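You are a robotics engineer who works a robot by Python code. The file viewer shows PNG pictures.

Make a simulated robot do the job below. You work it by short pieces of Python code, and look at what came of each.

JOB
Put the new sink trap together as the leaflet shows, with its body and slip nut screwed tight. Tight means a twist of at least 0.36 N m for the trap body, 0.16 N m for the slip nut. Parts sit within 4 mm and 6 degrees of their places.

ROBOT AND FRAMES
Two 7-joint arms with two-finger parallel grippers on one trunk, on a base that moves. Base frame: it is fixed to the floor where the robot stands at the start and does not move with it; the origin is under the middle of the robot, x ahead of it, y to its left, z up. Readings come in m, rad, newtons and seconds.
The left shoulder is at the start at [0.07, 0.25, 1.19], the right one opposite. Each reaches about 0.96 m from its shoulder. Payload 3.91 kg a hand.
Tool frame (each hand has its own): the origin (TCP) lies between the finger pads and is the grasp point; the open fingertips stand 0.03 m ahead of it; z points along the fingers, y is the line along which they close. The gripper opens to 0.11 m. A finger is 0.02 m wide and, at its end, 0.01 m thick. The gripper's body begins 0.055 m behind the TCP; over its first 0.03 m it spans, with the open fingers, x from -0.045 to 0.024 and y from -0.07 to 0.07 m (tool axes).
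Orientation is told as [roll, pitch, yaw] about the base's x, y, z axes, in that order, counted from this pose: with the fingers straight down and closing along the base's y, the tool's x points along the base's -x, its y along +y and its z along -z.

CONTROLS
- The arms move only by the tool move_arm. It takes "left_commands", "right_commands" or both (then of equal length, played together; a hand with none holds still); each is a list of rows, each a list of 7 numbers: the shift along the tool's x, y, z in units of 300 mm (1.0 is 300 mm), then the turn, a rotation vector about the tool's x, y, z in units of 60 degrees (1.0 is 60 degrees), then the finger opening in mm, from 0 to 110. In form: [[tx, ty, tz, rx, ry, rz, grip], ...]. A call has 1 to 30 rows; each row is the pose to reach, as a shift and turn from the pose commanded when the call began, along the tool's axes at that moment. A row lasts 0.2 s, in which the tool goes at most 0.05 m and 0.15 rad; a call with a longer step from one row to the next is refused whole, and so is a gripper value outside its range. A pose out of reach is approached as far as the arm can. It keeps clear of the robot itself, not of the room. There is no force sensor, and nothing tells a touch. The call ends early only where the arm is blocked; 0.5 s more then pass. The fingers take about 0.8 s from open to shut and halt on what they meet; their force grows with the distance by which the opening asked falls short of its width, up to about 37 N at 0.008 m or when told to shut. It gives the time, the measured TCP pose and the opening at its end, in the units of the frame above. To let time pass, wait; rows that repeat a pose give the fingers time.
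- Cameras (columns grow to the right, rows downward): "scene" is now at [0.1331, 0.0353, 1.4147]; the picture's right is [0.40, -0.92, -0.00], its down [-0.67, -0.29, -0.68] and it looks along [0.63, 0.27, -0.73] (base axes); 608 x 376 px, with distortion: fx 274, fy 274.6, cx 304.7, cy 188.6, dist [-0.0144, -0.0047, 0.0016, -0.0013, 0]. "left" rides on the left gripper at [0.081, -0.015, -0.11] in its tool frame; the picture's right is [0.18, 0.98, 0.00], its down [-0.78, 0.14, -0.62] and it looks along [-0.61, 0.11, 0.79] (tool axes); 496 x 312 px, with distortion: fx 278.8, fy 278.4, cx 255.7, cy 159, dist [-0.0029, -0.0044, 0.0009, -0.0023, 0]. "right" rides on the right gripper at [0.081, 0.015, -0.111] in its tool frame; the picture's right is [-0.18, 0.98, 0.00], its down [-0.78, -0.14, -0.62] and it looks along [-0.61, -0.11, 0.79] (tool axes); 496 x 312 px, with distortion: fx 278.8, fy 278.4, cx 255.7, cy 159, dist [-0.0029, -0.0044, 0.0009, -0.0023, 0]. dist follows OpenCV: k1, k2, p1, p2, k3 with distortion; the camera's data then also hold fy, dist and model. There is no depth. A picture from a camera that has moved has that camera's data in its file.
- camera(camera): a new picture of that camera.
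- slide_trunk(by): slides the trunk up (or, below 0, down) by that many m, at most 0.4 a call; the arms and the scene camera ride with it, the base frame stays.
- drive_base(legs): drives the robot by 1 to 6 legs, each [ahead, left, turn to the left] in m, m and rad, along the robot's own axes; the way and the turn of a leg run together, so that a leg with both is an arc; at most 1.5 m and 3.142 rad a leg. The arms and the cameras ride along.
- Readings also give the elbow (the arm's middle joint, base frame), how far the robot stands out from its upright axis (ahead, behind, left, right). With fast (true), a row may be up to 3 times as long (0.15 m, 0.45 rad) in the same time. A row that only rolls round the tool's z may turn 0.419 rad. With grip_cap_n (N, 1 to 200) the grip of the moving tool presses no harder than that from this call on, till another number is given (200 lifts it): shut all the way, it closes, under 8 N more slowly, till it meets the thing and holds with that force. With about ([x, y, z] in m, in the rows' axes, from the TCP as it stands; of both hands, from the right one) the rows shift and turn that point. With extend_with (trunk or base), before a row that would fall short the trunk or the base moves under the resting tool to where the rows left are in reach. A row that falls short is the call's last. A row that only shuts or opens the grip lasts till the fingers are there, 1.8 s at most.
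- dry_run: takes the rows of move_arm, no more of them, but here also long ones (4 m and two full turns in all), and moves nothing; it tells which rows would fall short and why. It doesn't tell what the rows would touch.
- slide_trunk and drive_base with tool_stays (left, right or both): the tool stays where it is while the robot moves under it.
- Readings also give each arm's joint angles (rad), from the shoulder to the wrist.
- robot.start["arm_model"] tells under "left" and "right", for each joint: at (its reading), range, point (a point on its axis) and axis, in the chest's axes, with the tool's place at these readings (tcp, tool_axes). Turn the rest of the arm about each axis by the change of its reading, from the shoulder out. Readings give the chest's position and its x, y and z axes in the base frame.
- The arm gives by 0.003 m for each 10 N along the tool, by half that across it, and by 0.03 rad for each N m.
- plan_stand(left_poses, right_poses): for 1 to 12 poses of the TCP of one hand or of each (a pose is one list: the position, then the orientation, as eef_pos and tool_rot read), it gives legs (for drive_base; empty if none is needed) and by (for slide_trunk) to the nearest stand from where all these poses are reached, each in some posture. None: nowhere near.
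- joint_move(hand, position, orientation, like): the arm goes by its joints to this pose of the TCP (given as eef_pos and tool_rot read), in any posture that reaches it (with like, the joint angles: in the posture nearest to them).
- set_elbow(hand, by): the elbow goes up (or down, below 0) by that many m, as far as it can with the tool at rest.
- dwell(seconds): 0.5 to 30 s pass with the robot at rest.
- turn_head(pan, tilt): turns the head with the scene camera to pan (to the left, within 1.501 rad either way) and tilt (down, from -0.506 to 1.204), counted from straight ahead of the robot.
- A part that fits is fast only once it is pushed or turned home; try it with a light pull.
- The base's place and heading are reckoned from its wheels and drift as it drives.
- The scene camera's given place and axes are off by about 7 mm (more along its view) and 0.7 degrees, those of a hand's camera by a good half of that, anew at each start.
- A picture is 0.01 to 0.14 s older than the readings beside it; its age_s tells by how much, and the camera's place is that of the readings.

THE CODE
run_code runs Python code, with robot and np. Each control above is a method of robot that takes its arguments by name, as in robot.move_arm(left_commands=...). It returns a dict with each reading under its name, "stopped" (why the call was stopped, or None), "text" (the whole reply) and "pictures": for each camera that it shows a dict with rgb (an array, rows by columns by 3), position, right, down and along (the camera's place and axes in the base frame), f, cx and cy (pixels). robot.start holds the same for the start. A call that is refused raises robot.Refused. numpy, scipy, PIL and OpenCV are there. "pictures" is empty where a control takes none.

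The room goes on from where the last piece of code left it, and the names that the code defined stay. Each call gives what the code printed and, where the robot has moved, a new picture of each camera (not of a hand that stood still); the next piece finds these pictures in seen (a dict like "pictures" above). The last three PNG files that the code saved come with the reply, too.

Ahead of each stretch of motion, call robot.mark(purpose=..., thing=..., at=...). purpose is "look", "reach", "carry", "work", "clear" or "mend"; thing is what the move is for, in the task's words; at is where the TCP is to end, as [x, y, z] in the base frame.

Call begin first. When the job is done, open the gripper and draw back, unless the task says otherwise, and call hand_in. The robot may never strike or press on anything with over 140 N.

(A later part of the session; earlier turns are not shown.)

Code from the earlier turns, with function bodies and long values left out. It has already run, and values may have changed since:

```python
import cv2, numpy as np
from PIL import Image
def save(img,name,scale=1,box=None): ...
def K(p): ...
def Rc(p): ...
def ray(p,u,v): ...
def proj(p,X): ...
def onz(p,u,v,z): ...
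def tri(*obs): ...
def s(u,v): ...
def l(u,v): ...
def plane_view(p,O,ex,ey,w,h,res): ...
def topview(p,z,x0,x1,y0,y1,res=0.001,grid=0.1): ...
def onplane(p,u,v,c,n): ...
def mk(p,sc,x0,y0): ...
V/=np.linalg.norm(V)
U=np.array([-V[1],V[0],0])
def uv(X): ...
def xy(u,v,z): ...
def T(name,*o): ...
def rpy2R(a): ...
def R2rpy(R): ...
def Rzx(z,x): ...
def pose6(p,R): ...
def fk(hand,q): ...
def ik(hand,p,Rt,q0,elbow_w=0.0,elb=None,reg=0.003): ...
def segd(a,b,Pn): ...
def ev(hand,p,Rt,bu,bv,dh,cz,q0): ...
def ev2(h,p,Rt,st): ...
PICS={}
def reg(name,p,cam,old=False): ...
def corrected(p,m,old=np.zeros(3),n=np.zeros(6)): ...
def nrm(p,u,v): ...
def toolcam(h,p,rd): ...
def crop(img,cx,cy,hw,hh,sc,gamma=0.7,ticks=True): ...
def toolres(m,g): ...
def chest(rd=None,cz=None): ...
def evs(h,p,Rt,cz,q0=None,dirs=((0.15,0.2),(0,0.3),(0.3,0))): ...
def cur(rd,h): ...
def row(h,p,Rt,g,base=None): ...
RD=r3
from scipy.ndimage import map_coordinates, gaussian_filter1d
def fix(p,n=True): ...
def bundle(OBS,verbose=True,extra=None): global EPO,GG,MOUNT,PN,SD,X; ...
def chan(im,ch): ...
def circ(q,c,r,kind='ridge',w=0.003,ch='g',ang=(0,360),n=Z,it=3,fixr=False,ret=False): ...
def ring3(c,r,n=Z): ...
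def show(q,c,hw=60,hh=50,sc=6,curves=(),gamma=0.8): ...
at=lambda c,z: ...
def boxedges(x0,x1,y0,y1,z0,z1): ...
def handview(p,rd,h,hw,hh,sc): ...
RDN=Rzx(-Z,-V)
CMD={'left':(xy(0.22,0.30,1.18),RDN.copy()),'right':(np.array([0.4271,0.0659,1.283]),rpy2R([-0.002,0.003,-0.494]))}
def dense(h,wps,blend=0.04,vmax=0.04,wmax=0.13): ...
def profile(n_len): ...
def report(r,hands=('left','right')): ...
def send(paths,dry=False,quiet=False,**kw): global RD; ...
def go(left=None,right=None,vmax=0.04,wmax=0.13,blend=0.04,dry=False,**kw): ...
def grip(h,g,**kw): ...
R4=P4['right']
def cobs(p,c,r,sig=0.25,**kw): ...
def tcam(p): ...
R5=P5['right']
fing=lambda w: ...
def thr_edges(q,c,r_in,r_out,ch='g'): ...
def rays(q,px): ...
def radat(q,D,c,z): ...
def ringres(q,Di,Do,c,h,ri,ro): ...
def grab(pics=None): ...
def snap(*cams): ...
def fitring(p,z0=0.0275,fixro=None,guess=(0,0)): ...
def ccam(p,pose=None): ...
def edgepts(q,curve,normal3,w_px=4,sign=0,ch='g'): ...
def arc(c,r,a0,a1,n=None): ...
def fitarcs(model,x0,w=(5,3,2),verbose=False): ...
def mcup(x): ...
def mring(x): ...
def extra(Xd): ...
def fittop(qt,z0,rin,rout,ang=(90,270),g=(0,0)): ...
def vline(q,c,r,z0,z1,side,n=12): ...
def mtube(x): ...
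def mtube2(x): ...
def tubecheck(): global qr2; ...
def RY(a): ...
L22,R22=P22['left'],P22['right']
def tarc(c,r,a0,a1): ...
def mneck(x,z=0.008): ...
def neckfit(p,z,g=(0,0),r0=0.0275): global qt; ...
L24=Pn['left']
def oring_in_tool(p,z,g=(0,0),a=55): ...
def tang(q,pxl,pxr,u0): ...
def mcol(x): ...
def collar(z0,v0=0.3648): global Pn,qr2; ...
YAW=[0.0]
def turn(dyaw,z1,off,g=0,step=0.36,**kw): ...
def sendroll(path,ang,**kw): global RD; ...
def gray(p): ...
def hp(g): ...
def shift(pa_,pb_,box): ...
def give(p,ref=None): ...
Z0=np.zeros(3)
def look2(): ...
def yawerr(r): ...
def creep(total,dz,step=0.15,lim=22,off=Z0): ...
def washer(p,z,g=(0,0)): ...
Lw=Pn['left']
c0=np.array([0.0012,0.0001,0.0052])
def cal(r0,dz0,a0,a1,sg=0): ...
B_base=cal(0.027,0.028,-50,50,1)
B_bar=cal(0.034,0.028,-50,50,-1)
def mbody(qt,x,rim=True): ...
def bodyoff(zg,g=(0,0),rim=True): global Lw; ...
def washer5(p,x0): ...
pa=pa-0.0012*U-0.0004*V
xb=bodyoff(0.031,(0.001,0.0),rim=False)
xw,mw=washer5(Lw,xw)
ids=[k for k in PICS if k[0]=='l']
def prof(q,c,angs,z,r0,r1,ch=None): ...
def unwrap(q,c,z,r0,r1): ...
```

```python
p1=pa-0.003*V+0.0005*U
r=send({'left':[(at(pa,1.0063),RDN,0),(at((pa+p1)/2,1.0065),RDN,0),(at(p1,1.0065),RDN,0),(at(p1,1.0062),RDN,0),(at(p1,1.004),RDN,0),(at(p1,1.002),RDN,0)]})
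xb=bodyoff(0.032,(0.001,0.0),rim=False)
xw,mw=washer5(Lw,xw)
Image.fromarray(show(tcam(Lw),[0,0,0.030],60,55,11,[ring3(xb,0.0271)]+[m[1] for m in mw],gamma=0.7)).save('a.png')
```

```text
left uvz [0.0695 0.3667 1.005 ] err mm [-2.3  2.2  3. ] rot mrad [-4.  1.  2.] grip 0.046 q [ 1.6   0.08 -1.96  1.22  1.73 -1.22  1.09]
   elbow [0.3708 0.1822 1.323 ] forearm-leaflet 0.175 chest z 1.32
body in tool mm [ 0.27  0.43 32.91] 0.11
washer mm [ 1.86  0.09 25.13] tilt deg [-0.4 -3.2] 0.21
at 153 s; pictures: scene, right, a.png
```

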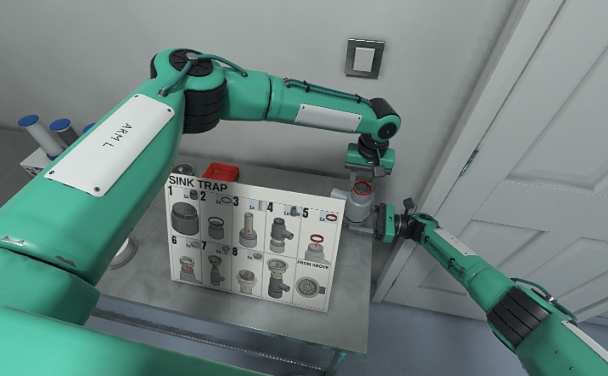

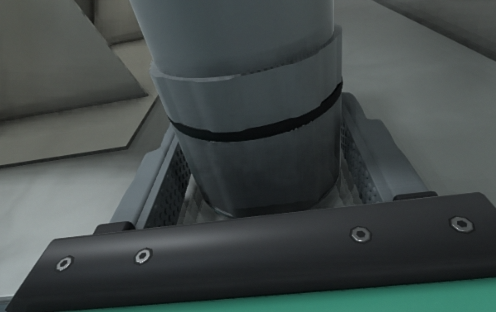

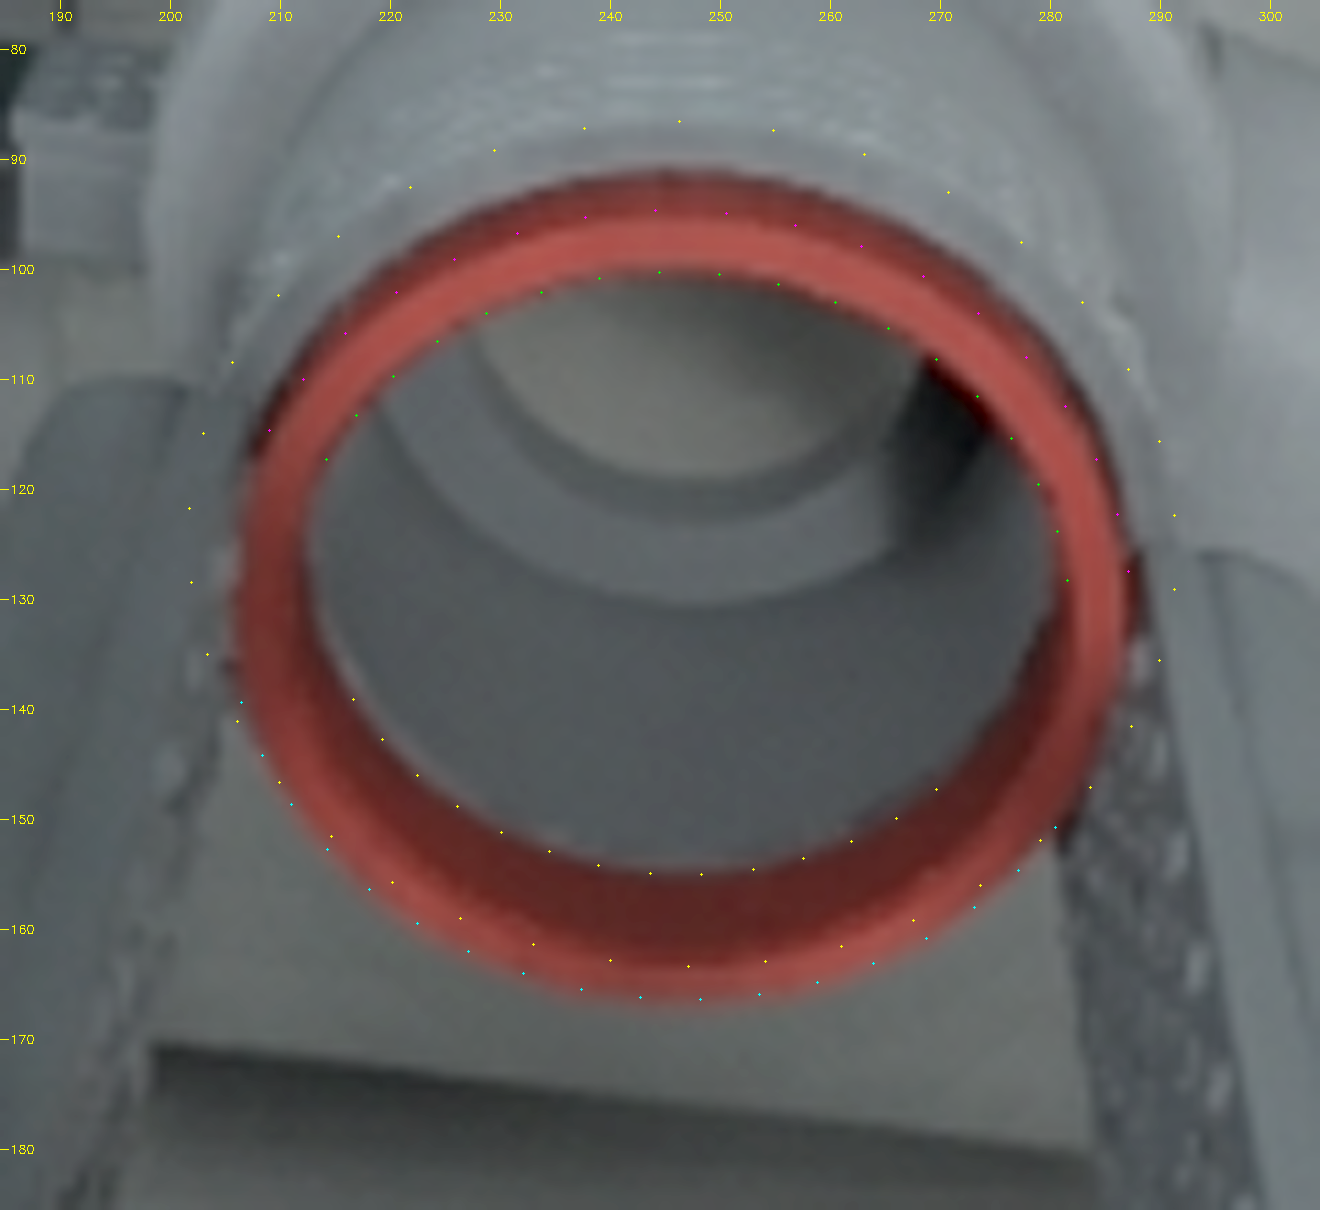

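```python
r=send({'left':[(at(pa-0.0015*V,1.0045),RDN,0),(at(pa-0.0012*V,1.0055),RDN,62)]},quiet=True)
r=send({'left':[(at(pa,1.010),RDN,62)]})
xb=bodyoff(0.036,(0.001,0.0),rim=True)
xw,mw=washer5(Lw,[xb[0],xb[1],xb[2]-0.0065,0,0])
print('washer top above rim mm',(xb[2]-xw[2])*1e3)
Image.fromarray(show(tcam(Lw),[0,0,0.033],60,55,11,[ring3(xb,0.0271)]+[m[1] for m in mw],gamma=0.7)).save('a.png')
```

```text
left uvz [0.0713 0.3683 1.0101] err mm [0.  0.8 0.1] rot mrad [-0. -1.  0.] grip 0.0619 q [ 1.6   0.08 -1.95  1.22  1.73 -1.23  1.09]
   elbow [0.3731 0.1823 1.3217] forearm-leaflet 0.179 chest z 1.3199
body in tool mm [ 1.05  1.76 36.12] 0.11
washer mm [ 1.98  2.   30.05] tilt deg [0.5 0.8] 0.28
washer top above rim mm 6.071878092170472
at 154 s; pictures: scene, right, left, a.png
```

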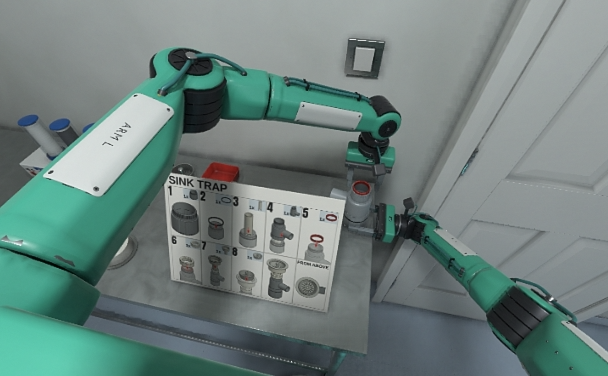

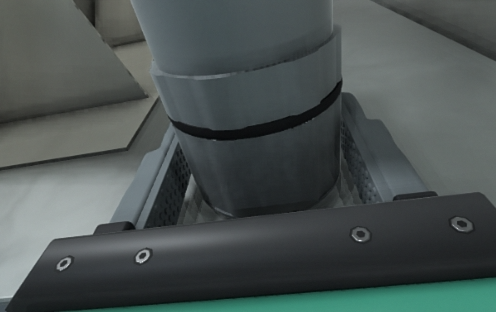

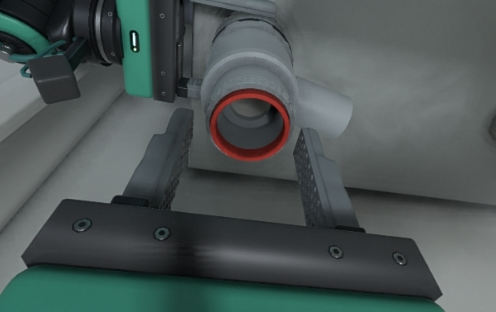

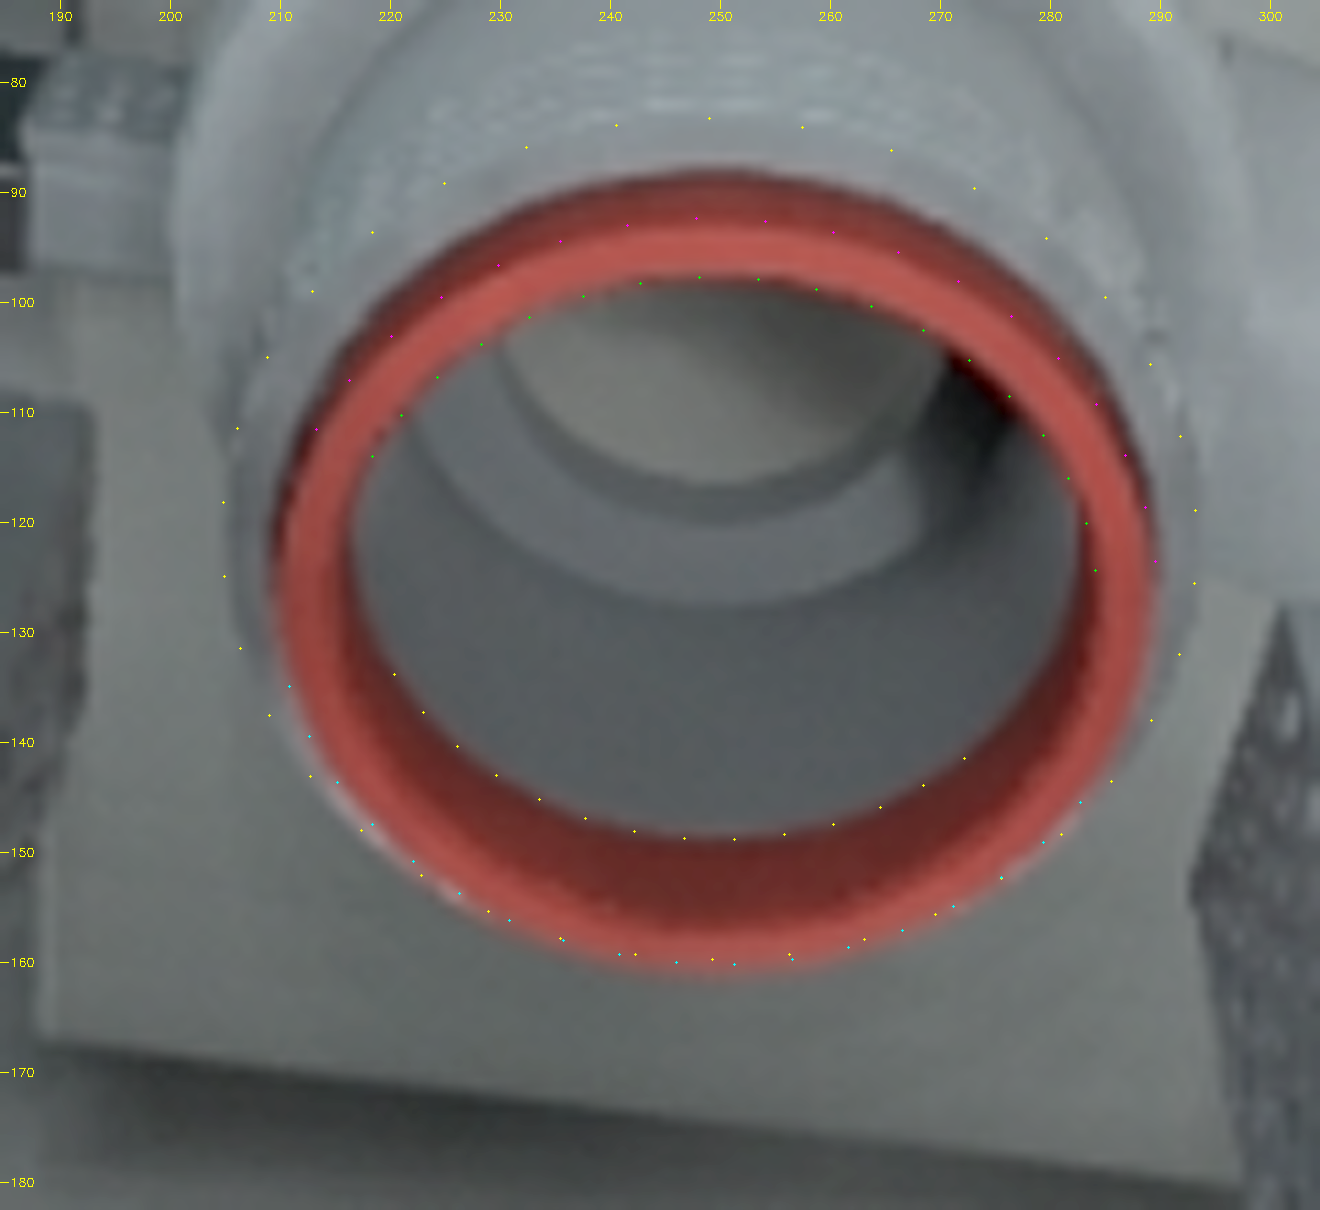

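```python
axisL=at(CMD['left'][0],0)+RDN@[xb[0],xb[1],0];print(uv(axisL))
nut=xy(0.4155,0.3895,0.841);RN_=RY(np.radians(20))
robot.mark(purpose="reach",thing="slip nut",at=list(at(nut,0.854)))
wl=[(at(pa,1.06),RDN,70),(xy(0.39,0.39,1.05),RN_,80),(at(nut,0.93),RN_,80)]
r=go(left=wl,vmax=0.04,blend=0.05)
c,Rb=chest();q0=np.array(r['left_joint angles']);e0=np.array(r['left_elbow'])
d,o=evs('left',at(nut,0.854),RN_,None,q0=q0,dirs=((0.15,0.2),(0.10,0.25),(0,0.3)))
for a in o: print(round(a[0],3),np.round(a[2],2),uv(Rb@fk('left',a[2])[2][3]+c))
```

```text
[0.0731 0.3664 0.    ]
left uvz [0.4183 0.3903 0.9295] err mm [ 2.8  0.8 -0.5] rot mrad [0. 3. 3.] grip 0.0804 q [ 1.54  0.65 -2.08  1.3   1.7  -1.06  0.96]
   elbow [0.5849 0.1057 1.2957] forearm-leaflet 0.12 chest z 1.3188
0.085 [ 1.5   0.52 -2.28  1.15  1.86 -0.86  0.88] [0.5439 0.134  1.2798]
0.092 [ 1.55  0.48 -2.4   1.15  1.97 -0.8   0.85] [0.5305 0.1424 1.2951]
0.099 [ 1.6   0.42 -2.55  1.15  2.13 -0.73  0.8 ] [0.5116 0.1519 1.3117]
at 158 s; pictures: scene, right, left
```

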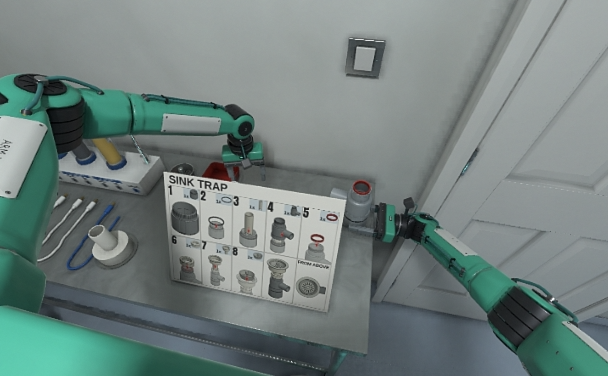

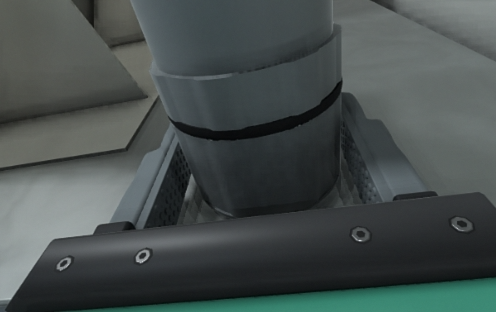

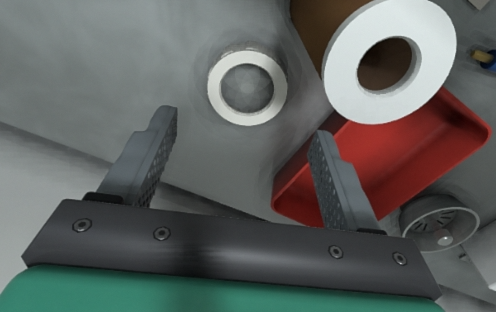

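```python
P30=grab();L30=P30['left'];qt=tcam(L30)
def nutfit(p,z,g=(0,0),fixr=True):
    qt=tcam(p);o=[circ(qt,[g[0],g[1],z+d],0.0202,'out+',w=0.003) for d in (-0.003,0,0.003)]
    oo=circ(qt,o[1][0],0.0305,'out-',w=0.002,ang=(100,260))
    print([ (np.round(a[0]*1e3,2).tolist(),round(a[1]*1e3,2)) for a in o],'outer',np.round(oo[0]*1e3,2),round(oo[1]*1e3,2));return o[1][0]
cn=nutfit(L30,0.088,(0,-0.002))
cb_=onz(qt,388,64,0.93-0.946);print('bottle',circ(qt,cb_,0.022,'out-',w=0.003))
Image.fromarray(crop(L30['rgb'],247,85,50,50,10,0.8)).save('a.png')
qs=fix(P30['scene'],False);el=np.array(RD['left_elbow']);wr_=CMD['left'][0]+[0,0,0.19];ax=(wr_-el)/np.linalg.norm(wr_-el);mid=(el+wr_)/2
nn=np.cross(ax,mid-qs['position']);nn/=np.linalg.norm(nn)
Image.fromarray(show(qs,mid,110,60,7,[np.linspace(el,wr_,40)+nn*k for k in (0.04,-0.04,0.05,-0.05)])).save('b.png')
```

```text
[([2.35, -0.74, 85.0], np.float64(19.88)), ([1.02, -0.57, 88.0], np.float64(20.19)), ([-0.32, -0.41, 91.0], np.float64(20.49))] outer [-0.37 -0.31 88.  ] 30.46
bottle (array([ 0.0638,  0.0407, -0.016 ]), np.float64(0.022221549789037467), np.float64(2.156485290845389e-05), np.float64(0.9666666666666667))
at 158 s; pictures: a.png, b.png
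```

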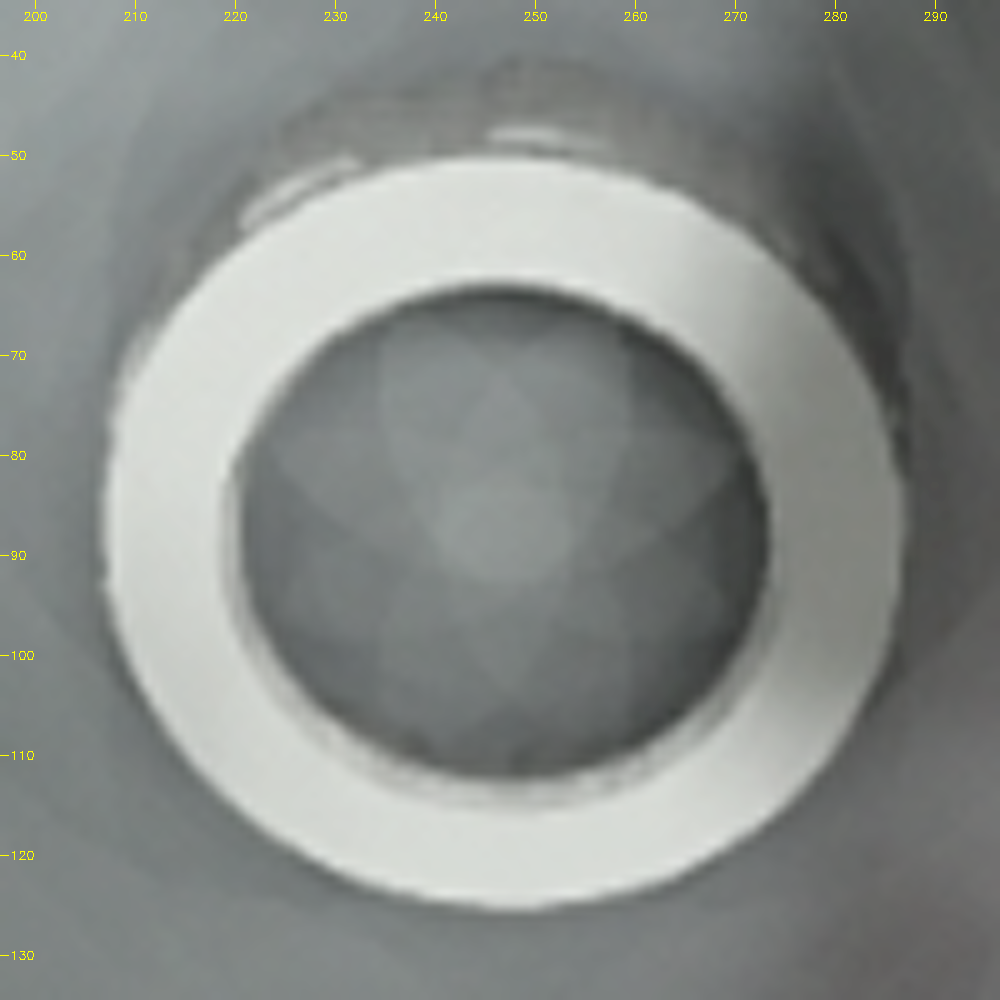

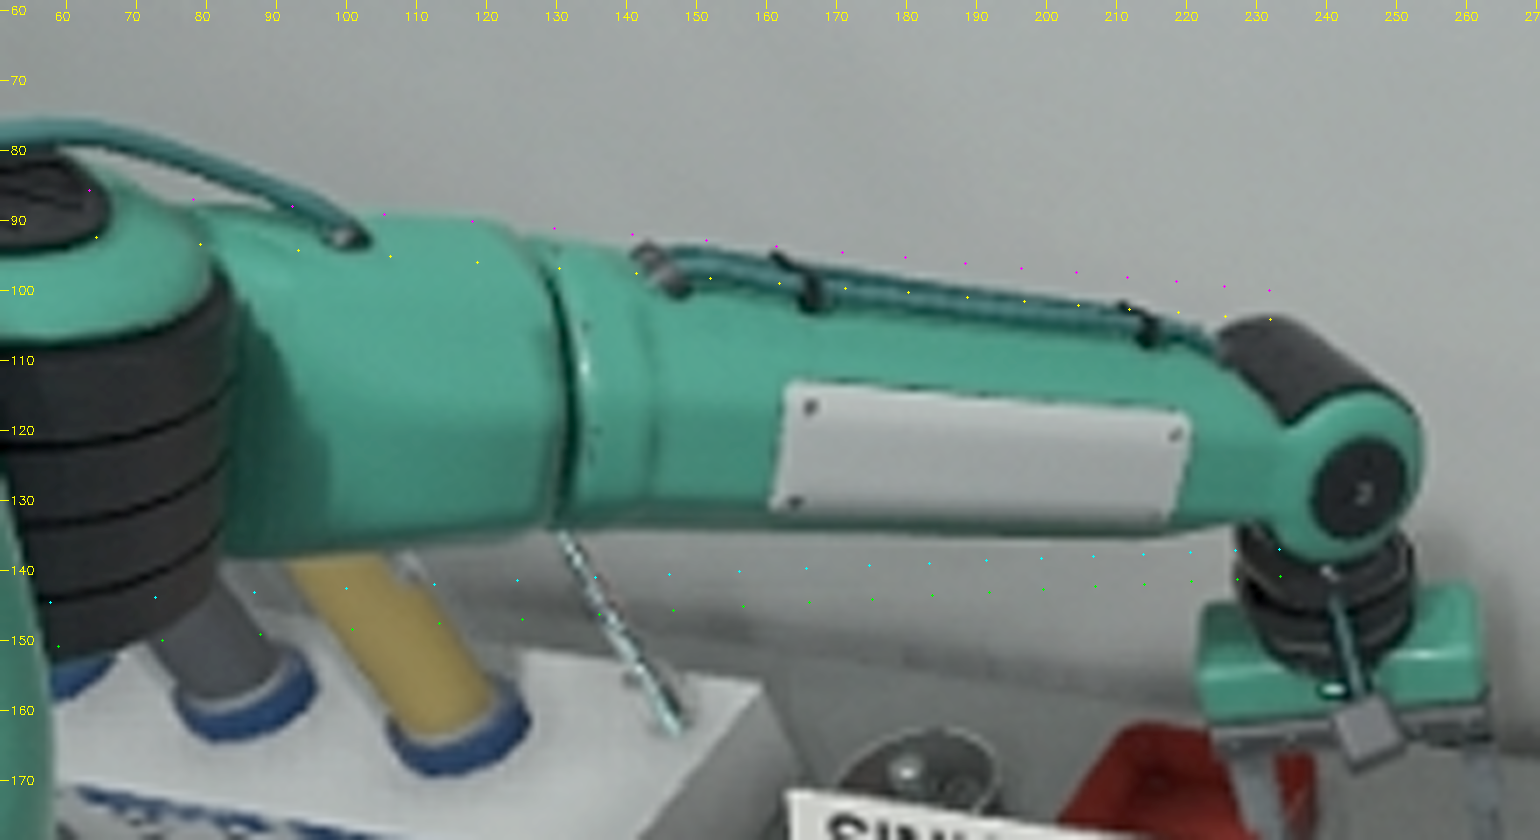

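```python
pn=at(nut,0.854)+0.0005*U+0.0003*V
r=go(left=[(pn,RN_,78)],vmax=0.022)
def nutfit2(p,z,g=(0,0)):
    qt=tcam(p)
    def m(x):
        c=np.array([x[0],x[1],z]);return [(qt,*tarc(c,x[2],110,250),0),(qt,*tarc(c,x[2],-60,60),-1),(qt,*tarc(c,x[3],-70,70),1)]
    x,res,sd=fitarcs(m,[g[0],g[1],0.0305,0.0208],w=(4,2,1.5));return np.round(x*1e3,2),round(res,2)
print('hover',nutfit2(L30,0.088))
Ln=snap('left')['left']
for z in (0.010,0.012,0.014): print(z,nutfit2(Ln,z))
```

```text
left uvz [0.4165 0.3893 0.8528] err mm [ 0.5 -0.5 -1.2] rot mrad [6. 2. 5.] grip 0.0793 q [ 1.4   0.59 -2.06  1.16  1.67 -0.98  0.92]
   elbow [0.5631 0.1193 1.2506] forearm-leaflet 0.071 chest z 1.3188
hover (array([-0.41, -0.25, 30.42, 21.45]), 0.11)
0.01 (array([ 0.33,  0.66, 29.96, 21.23]), 0.11)
0.012 (array([-1.14,  0.86, 30.45, 21.58]), 0.11)
0.014 (array([-2.62,  1.06, 30.94, 21.93]), 0.11)
at 160 s; pictures: scene, right, left
```

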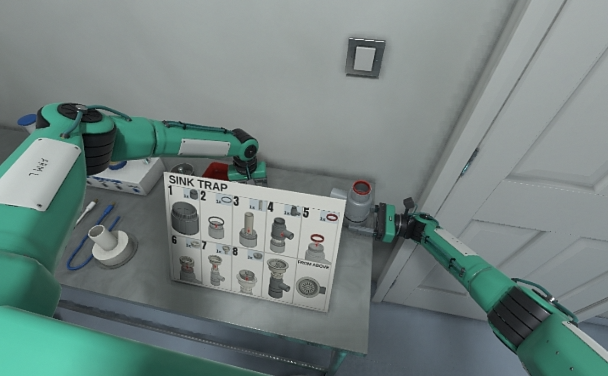

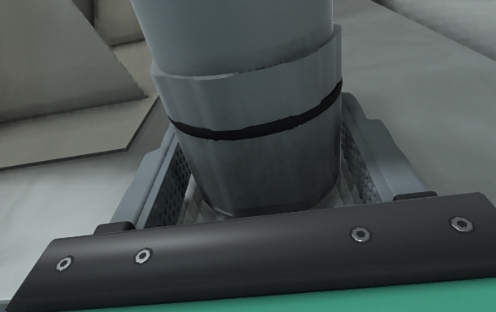

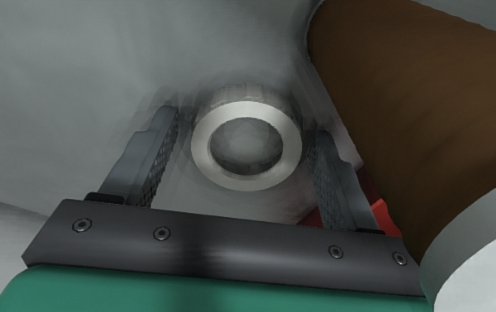

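```python
pn=pn+RN_@[-0.0007,0.0006,0]
r=send({'left':[(pn,RN_,74),(pn,RN_,0)]},grip_cap_n=22,quiet=True)
r=grip('left',0)
Ln=snap('left')['left'];print(nutfit2(Ln,0.012))
RS=RY(1.72)
wl=[(at(pn,1.0),RN_,0),(xy(0.37,0.39,1.06),RY(0.6)),(at(axisL,1.06),RS),(at(axisL,1.022),RS)]
robot.mark(purpose="carry",thing="slip nut",at=list(at(axisL,0.998)))
go(left=wl,dry=True)
r=go(left=wl,vmax=0.038,wmax=0.145,blend=0.04);YAW[0]=1.72
```

```text
left uvz [0.4164 0.3909 0.8522] err mm [-0.5  0.7 -1.8] rot mrad [-1. -1.  4.] grip 0.0617 q [ 1.4   0.59 -2.05  1.16  1.67 -0.98  0.92]
   elbow [0.5642 0.1196 1.2518] forearm-leaflet 0.071 chest z 1.3188
(array([ 0.2 ,  0.06, 30.39, 21.56]), 0.1)
DRY 18 rows: every row is in reach
left uvz [0.0728 0.3674 1.0246] err mm [-0.3  0.9  2.6] rot mrad [ 2. -4. -6.] grip 0.0617 q [ 1.68  0.07 -2.03  1.24  1.83 -1.19  2.79]
   elbow [0.3682 0.179  1.3495] forearm-leaflet 0.192 chest z 1.3168
at 166 s; pictures: scene, right, left
```

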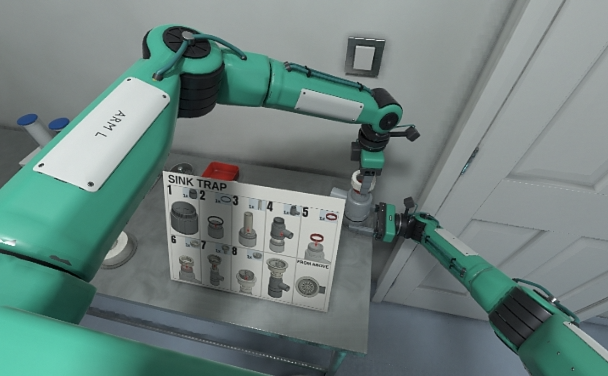

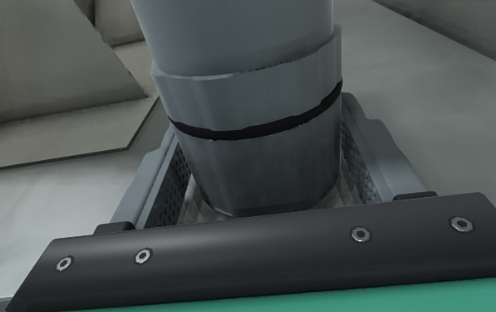

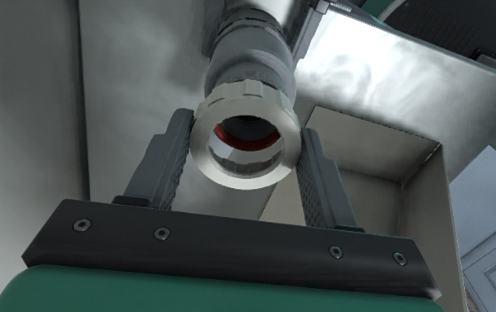

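```python
Ln=snap('left')['left'];qt=tcam(Ln);print(nutfit2(Ln,0.012))
def mbody2(qt,x):
    c=np.array(x[:3])
    return [(qt,*tarc(c+[0,0,B_base[1]],B_base[0],-25,25),0),(qt,*tarc(c+[0,0,B_bar[1]],B_bar[0],-45,45),0),(qt,*tarc(c+[0.0,0,-0.0053],0.0239,135,225),-1,'r'),(qt,*tarc(c+[0.0,0,0.003],0.0207,135,225),1,'r')]
x=np.array([0,0,0.050])
Image.fromarray(show(qt,[0,0,0.04],70,85,8,[m[1] for m in mbody2(qt,x)],gamma=0.7)).save('a.png')
xb,res,sd=fitarcs(lambda x:mbody2(qt,x),x,w=(3,2,1.5));print(xb,res,sd)
```

```text
(array([ 0.07,  0.13, 30.42, 21.52]), 0.11)
[-0.0022  0.0024  0.052 ] 0.11889647108857831 [0.0002 0.0001 0.0003]
at 166 s; pictures: a.png
```

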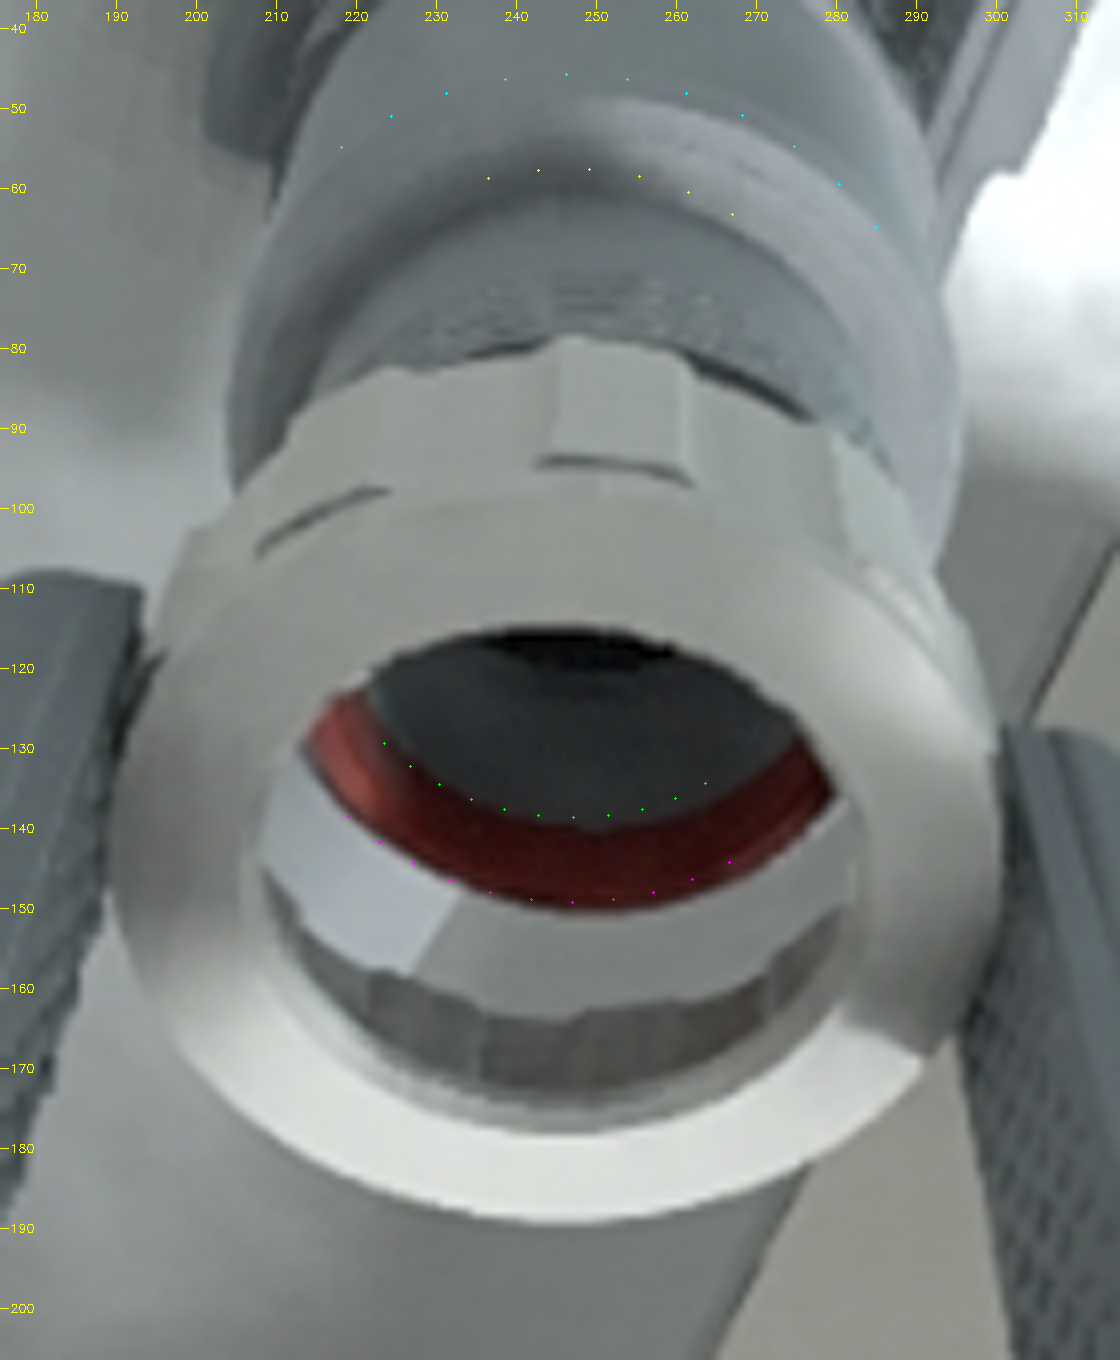

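```python
pn=CMD['left'][0]+RS@[-0.0019,0.0018,0]
r=go(left=[(at(pn,1.0145),RS)],vmax=0.004)
def nutcheck(z,g=(0,0)):
    global Ln
    Ln=snap('left')['left'];qt=tcam(Ln);xb,res,sd=fitarcs(lambda x:mbody2(qt,x),[g[0],g[1],z],w=(4,3,2,1.5));print('body in tool',np.round(xb*1e3,2),round(res,2),'nut',nutfit2(Ln,0.012))
    Image.fromarray(show(qt,[0,0,0.035],70,85,7,[m[1] for m in mbody2(qt,xb)],gamma=0.7)).save('a.png');return xb
xb=nutcheck(0.042)
```

```text
left uvz [0.0749 0.3639 1.0151] err mm [ 0.2 -0.5  0.6] rot mrad [ 2. -4. -6.] grip 0.0617 q [ 1.67  0.07 -2.04  1.24  1.83 -1.17  2.8 ]
   elbow [0.3686 0.1824 1.348 ] forearm-leaflet 0.184 chest z 1.3185
body in tool [-0.19 -0.58 43.63] 0.14 nut (array([ 0.1 ,  0.12, 30.42, 21.49]), 0.13)
at 167 s; pictures: scene, left, a.png
```

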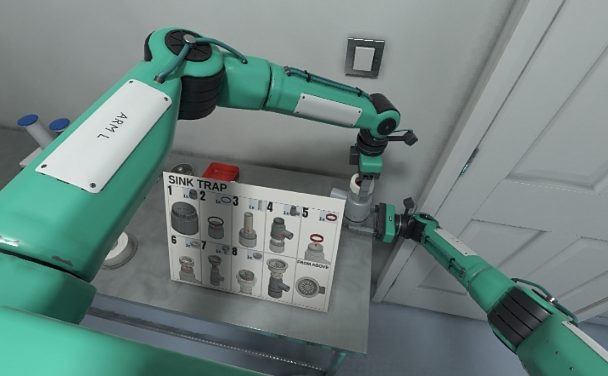

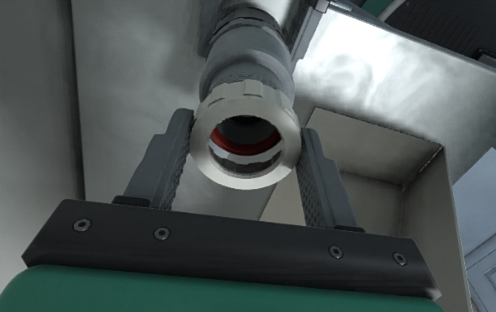

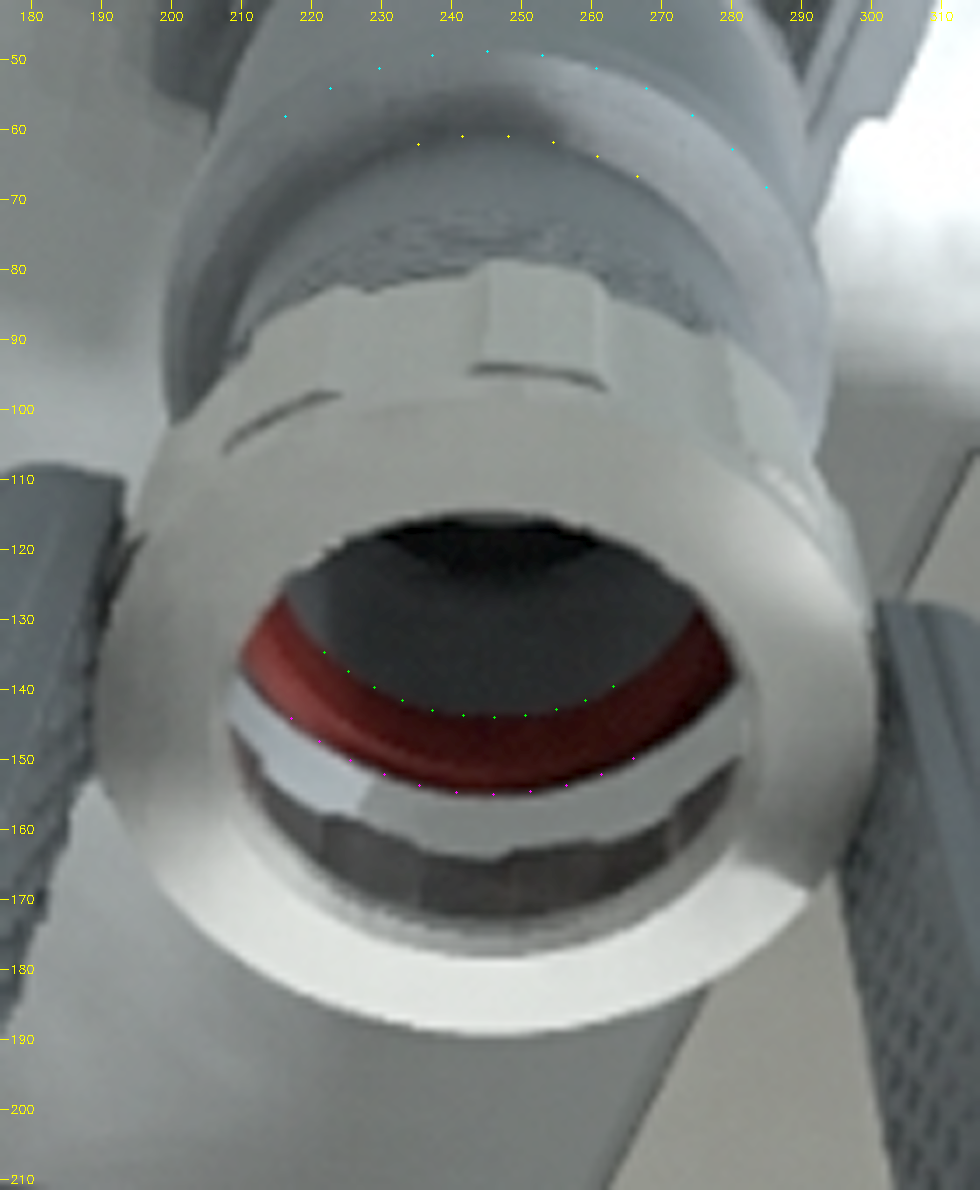

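```python
pn=pn+RS@[0.0001,-0.0007,0]
r=go(left=[(at(pn,1.011),RS),(at(pn,1.000),RS)],vmax=0.004,blend=0.001)
xb=nutcheck(r['left_eef_pos'][2]-0.9725)
```

```text
left uvz [0.0723 0.3637 1.0053] err mm [-2.4 -1.4  5.3] rot mrad [0. 0. 2.] grip 0.0612 q [ 1.65  0.06 -2.05  1.23  1.81 -1.16  2.8 ]
   elbow [0.3663 0.1829 1.342 ] forearm-leaflet 0.177 chest z 1.3213
body in tool [-0.59  0.45 31.42] 0.15 nut (array([ 0.85,  0.1 , 31.22, 20.75]), 0.13)
at 169 s; pictures: scene, right, left, a.png
```

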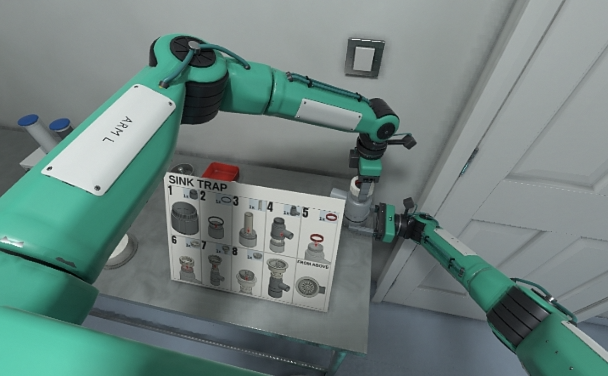

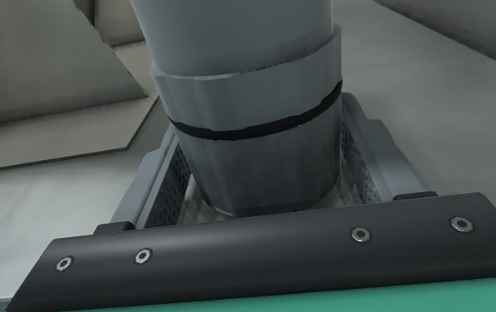

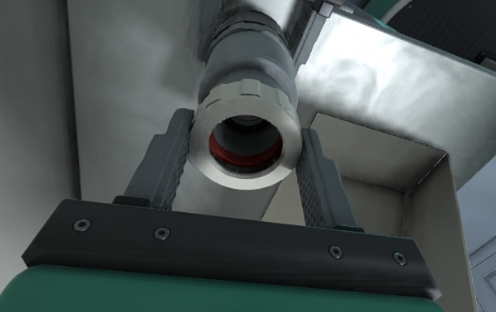

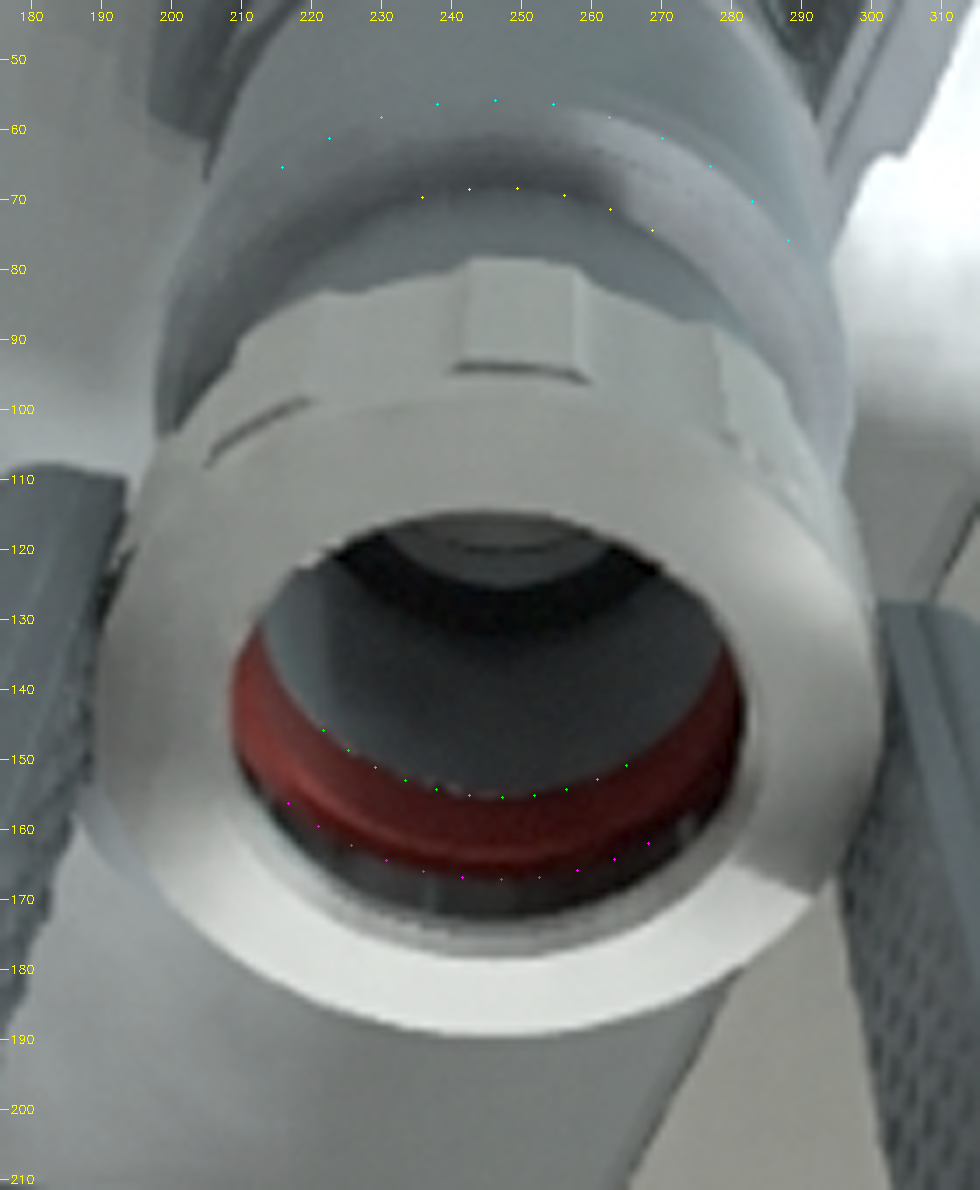

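```python
axisL=xy(0.0736,0.3654,0)
robot.mark(purpose="work",thing="screw the slip nut on",at=list(at(axisL,0.995)))
r=send({'left':[(at(axisL,1.003),RS,0)]},quiet=True)
r=turn(-5.62,1.0002,Z0,step=0.32)
xb=nutcheck(r['left_eef_pos'][2]-0.9735)
```

```text
left uvz [0.0748 0.3649 1.0025] err mm [ 1.2 -0.5  2.3] rot mrad [ 5. -2. -3.] grip 0.0612 q [ 1.53  0.11 -1.85  1.23  1.62 -1.29 -2.8 ]
   elbow [0.3817 0.1805 1.2983] forearm-leaflet 0.167 chest z 1.3209
right uvz [0.0586 0.3653 0.8409] err mm [ 0.6  0.3 -0.1] rot mrad [ 1.  1. -0.] grip 0.0743 q [ 0.74  0.26 -1.1   0.64 -0.47  1.25 -2.12]
   elbow [-0.2336  0.061   1.0378] forearm-leaflet 0.297 chest z 1.3209
body in tool [-1.05  0.14 29.51] 0.3 nut (array([ 0.81,  0.12, 31.26, 20.92]), 0.28)
at 173 s; pictures: scene, right, left, a.png
```

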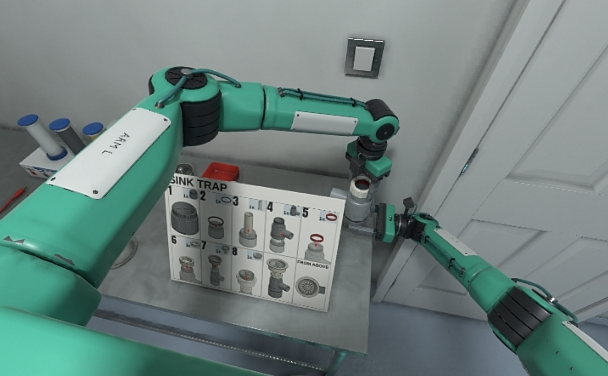

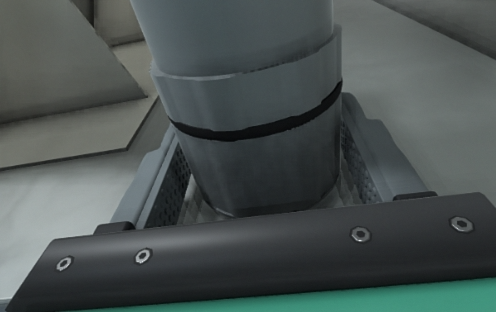

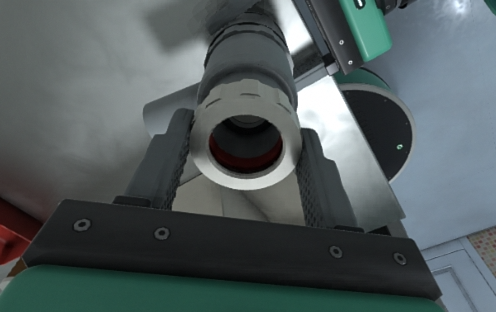

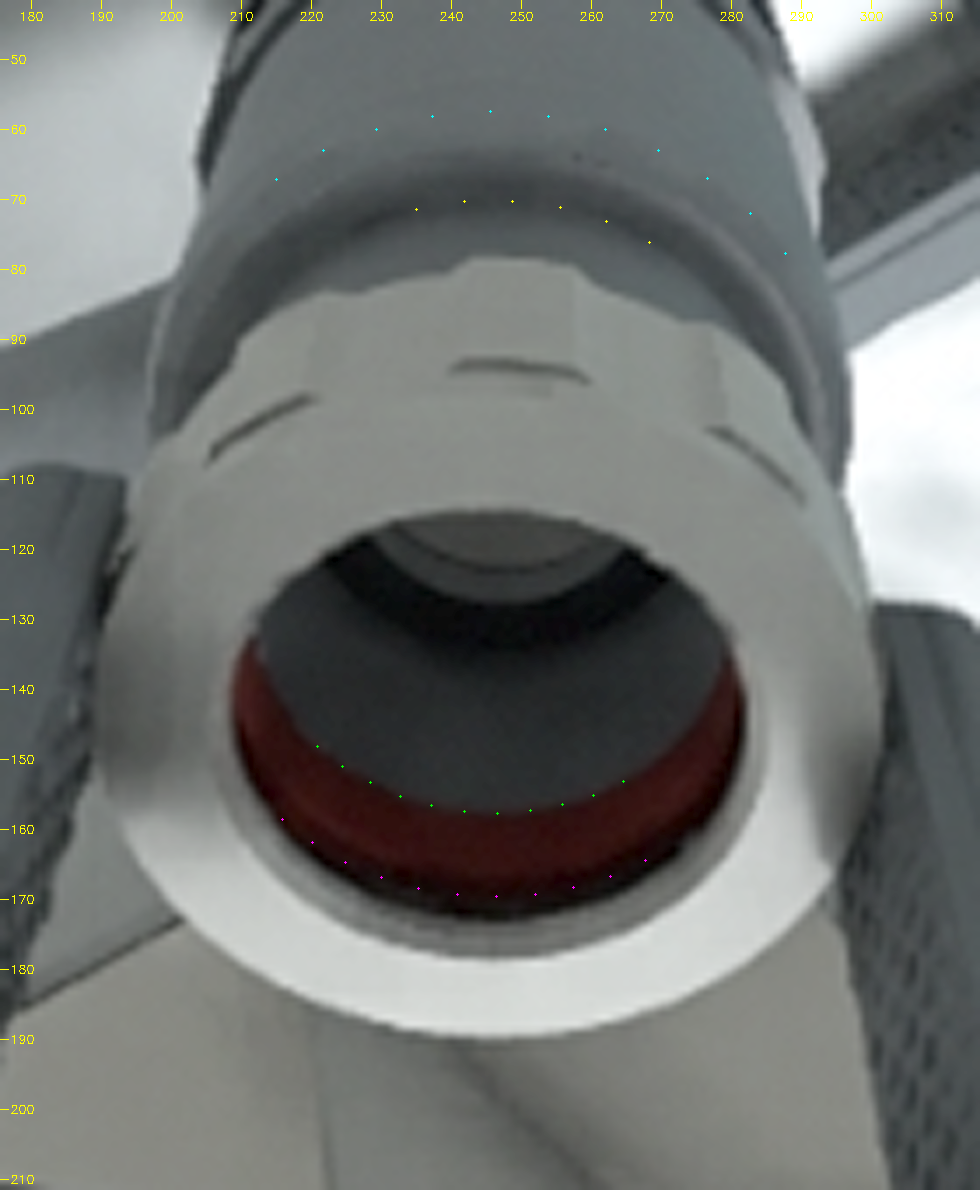

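```python
def stroke(zgrip,zend,ang=5.655,cap=16):
    r=send({'left':[(at(axisL,zgrip),CMD['left'][1],76)]},quiet=True)
    r=turn(5.655,zgrip,Z0,g=76,step=0.40)
    r=grip('left',0,grip_cap_n=cap,quiet=True)
    r=turn(-ang,zend,Z0,step=0.32);return r
r=stroke(1.0025,0.9995)
xb=nutcheck(0.027)
```

```text
left uvz [0.076  0.3659 1.0026] err mm [2.4 0.5 0.1] rot mrad [-2.  3.  0.] grip 0.0761 q [ 1.66  0.06 -2.07  1.23  1.83 -1.14  2.83]
   elbow [0.3656 0.18   1.3453] forearm-leaflet 0.176 chest z 1.3192
right uvz [0.0582 0.3651 0.8407] err mm [ 0.2  0.1 -0.3] rot mrad [-3.  4.  1.] grip 0.0743 q [ 0.74  0.26 -1.09  0.64 -0.48  1.25 -2.12]
   elbow [-0.2303  0.06    1.0395] forearm-leaflet 0.296 chest z 1.3192
left uvz [0.074  0.3654 0.9993] err mm [ 0.4  0.  -0.2] rot mrad [ 4. -1. -7.] grip 0.0624 q [ 1.52  0.11 -1.84  1.22  1.62 -1.29 -2.81]
   elbow [0.3821 0.178  1.2967] forearm-leaflet 0.165 chest z 1.319
right uvz [0.0567 0.3658 0.8403] err mm [-1.3  0.8 -0.7] rot mrad [ 7.  6. -5.] grip 0.0745 q [ 0.74  0.26 -1.1   0.64 -0.47  1.25 -2.12]
   elbow [-0.2299  0.0617  1.0376] forearm-leaflet 0.296 chest z 1.319
body in tool [-5.93  1.04 35.5 ] 0.32 nut (array([ 0.69,  0.01, 29.66, 21.54]), 0.29)
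at 184 s; pictures: scene, right, a.png
```

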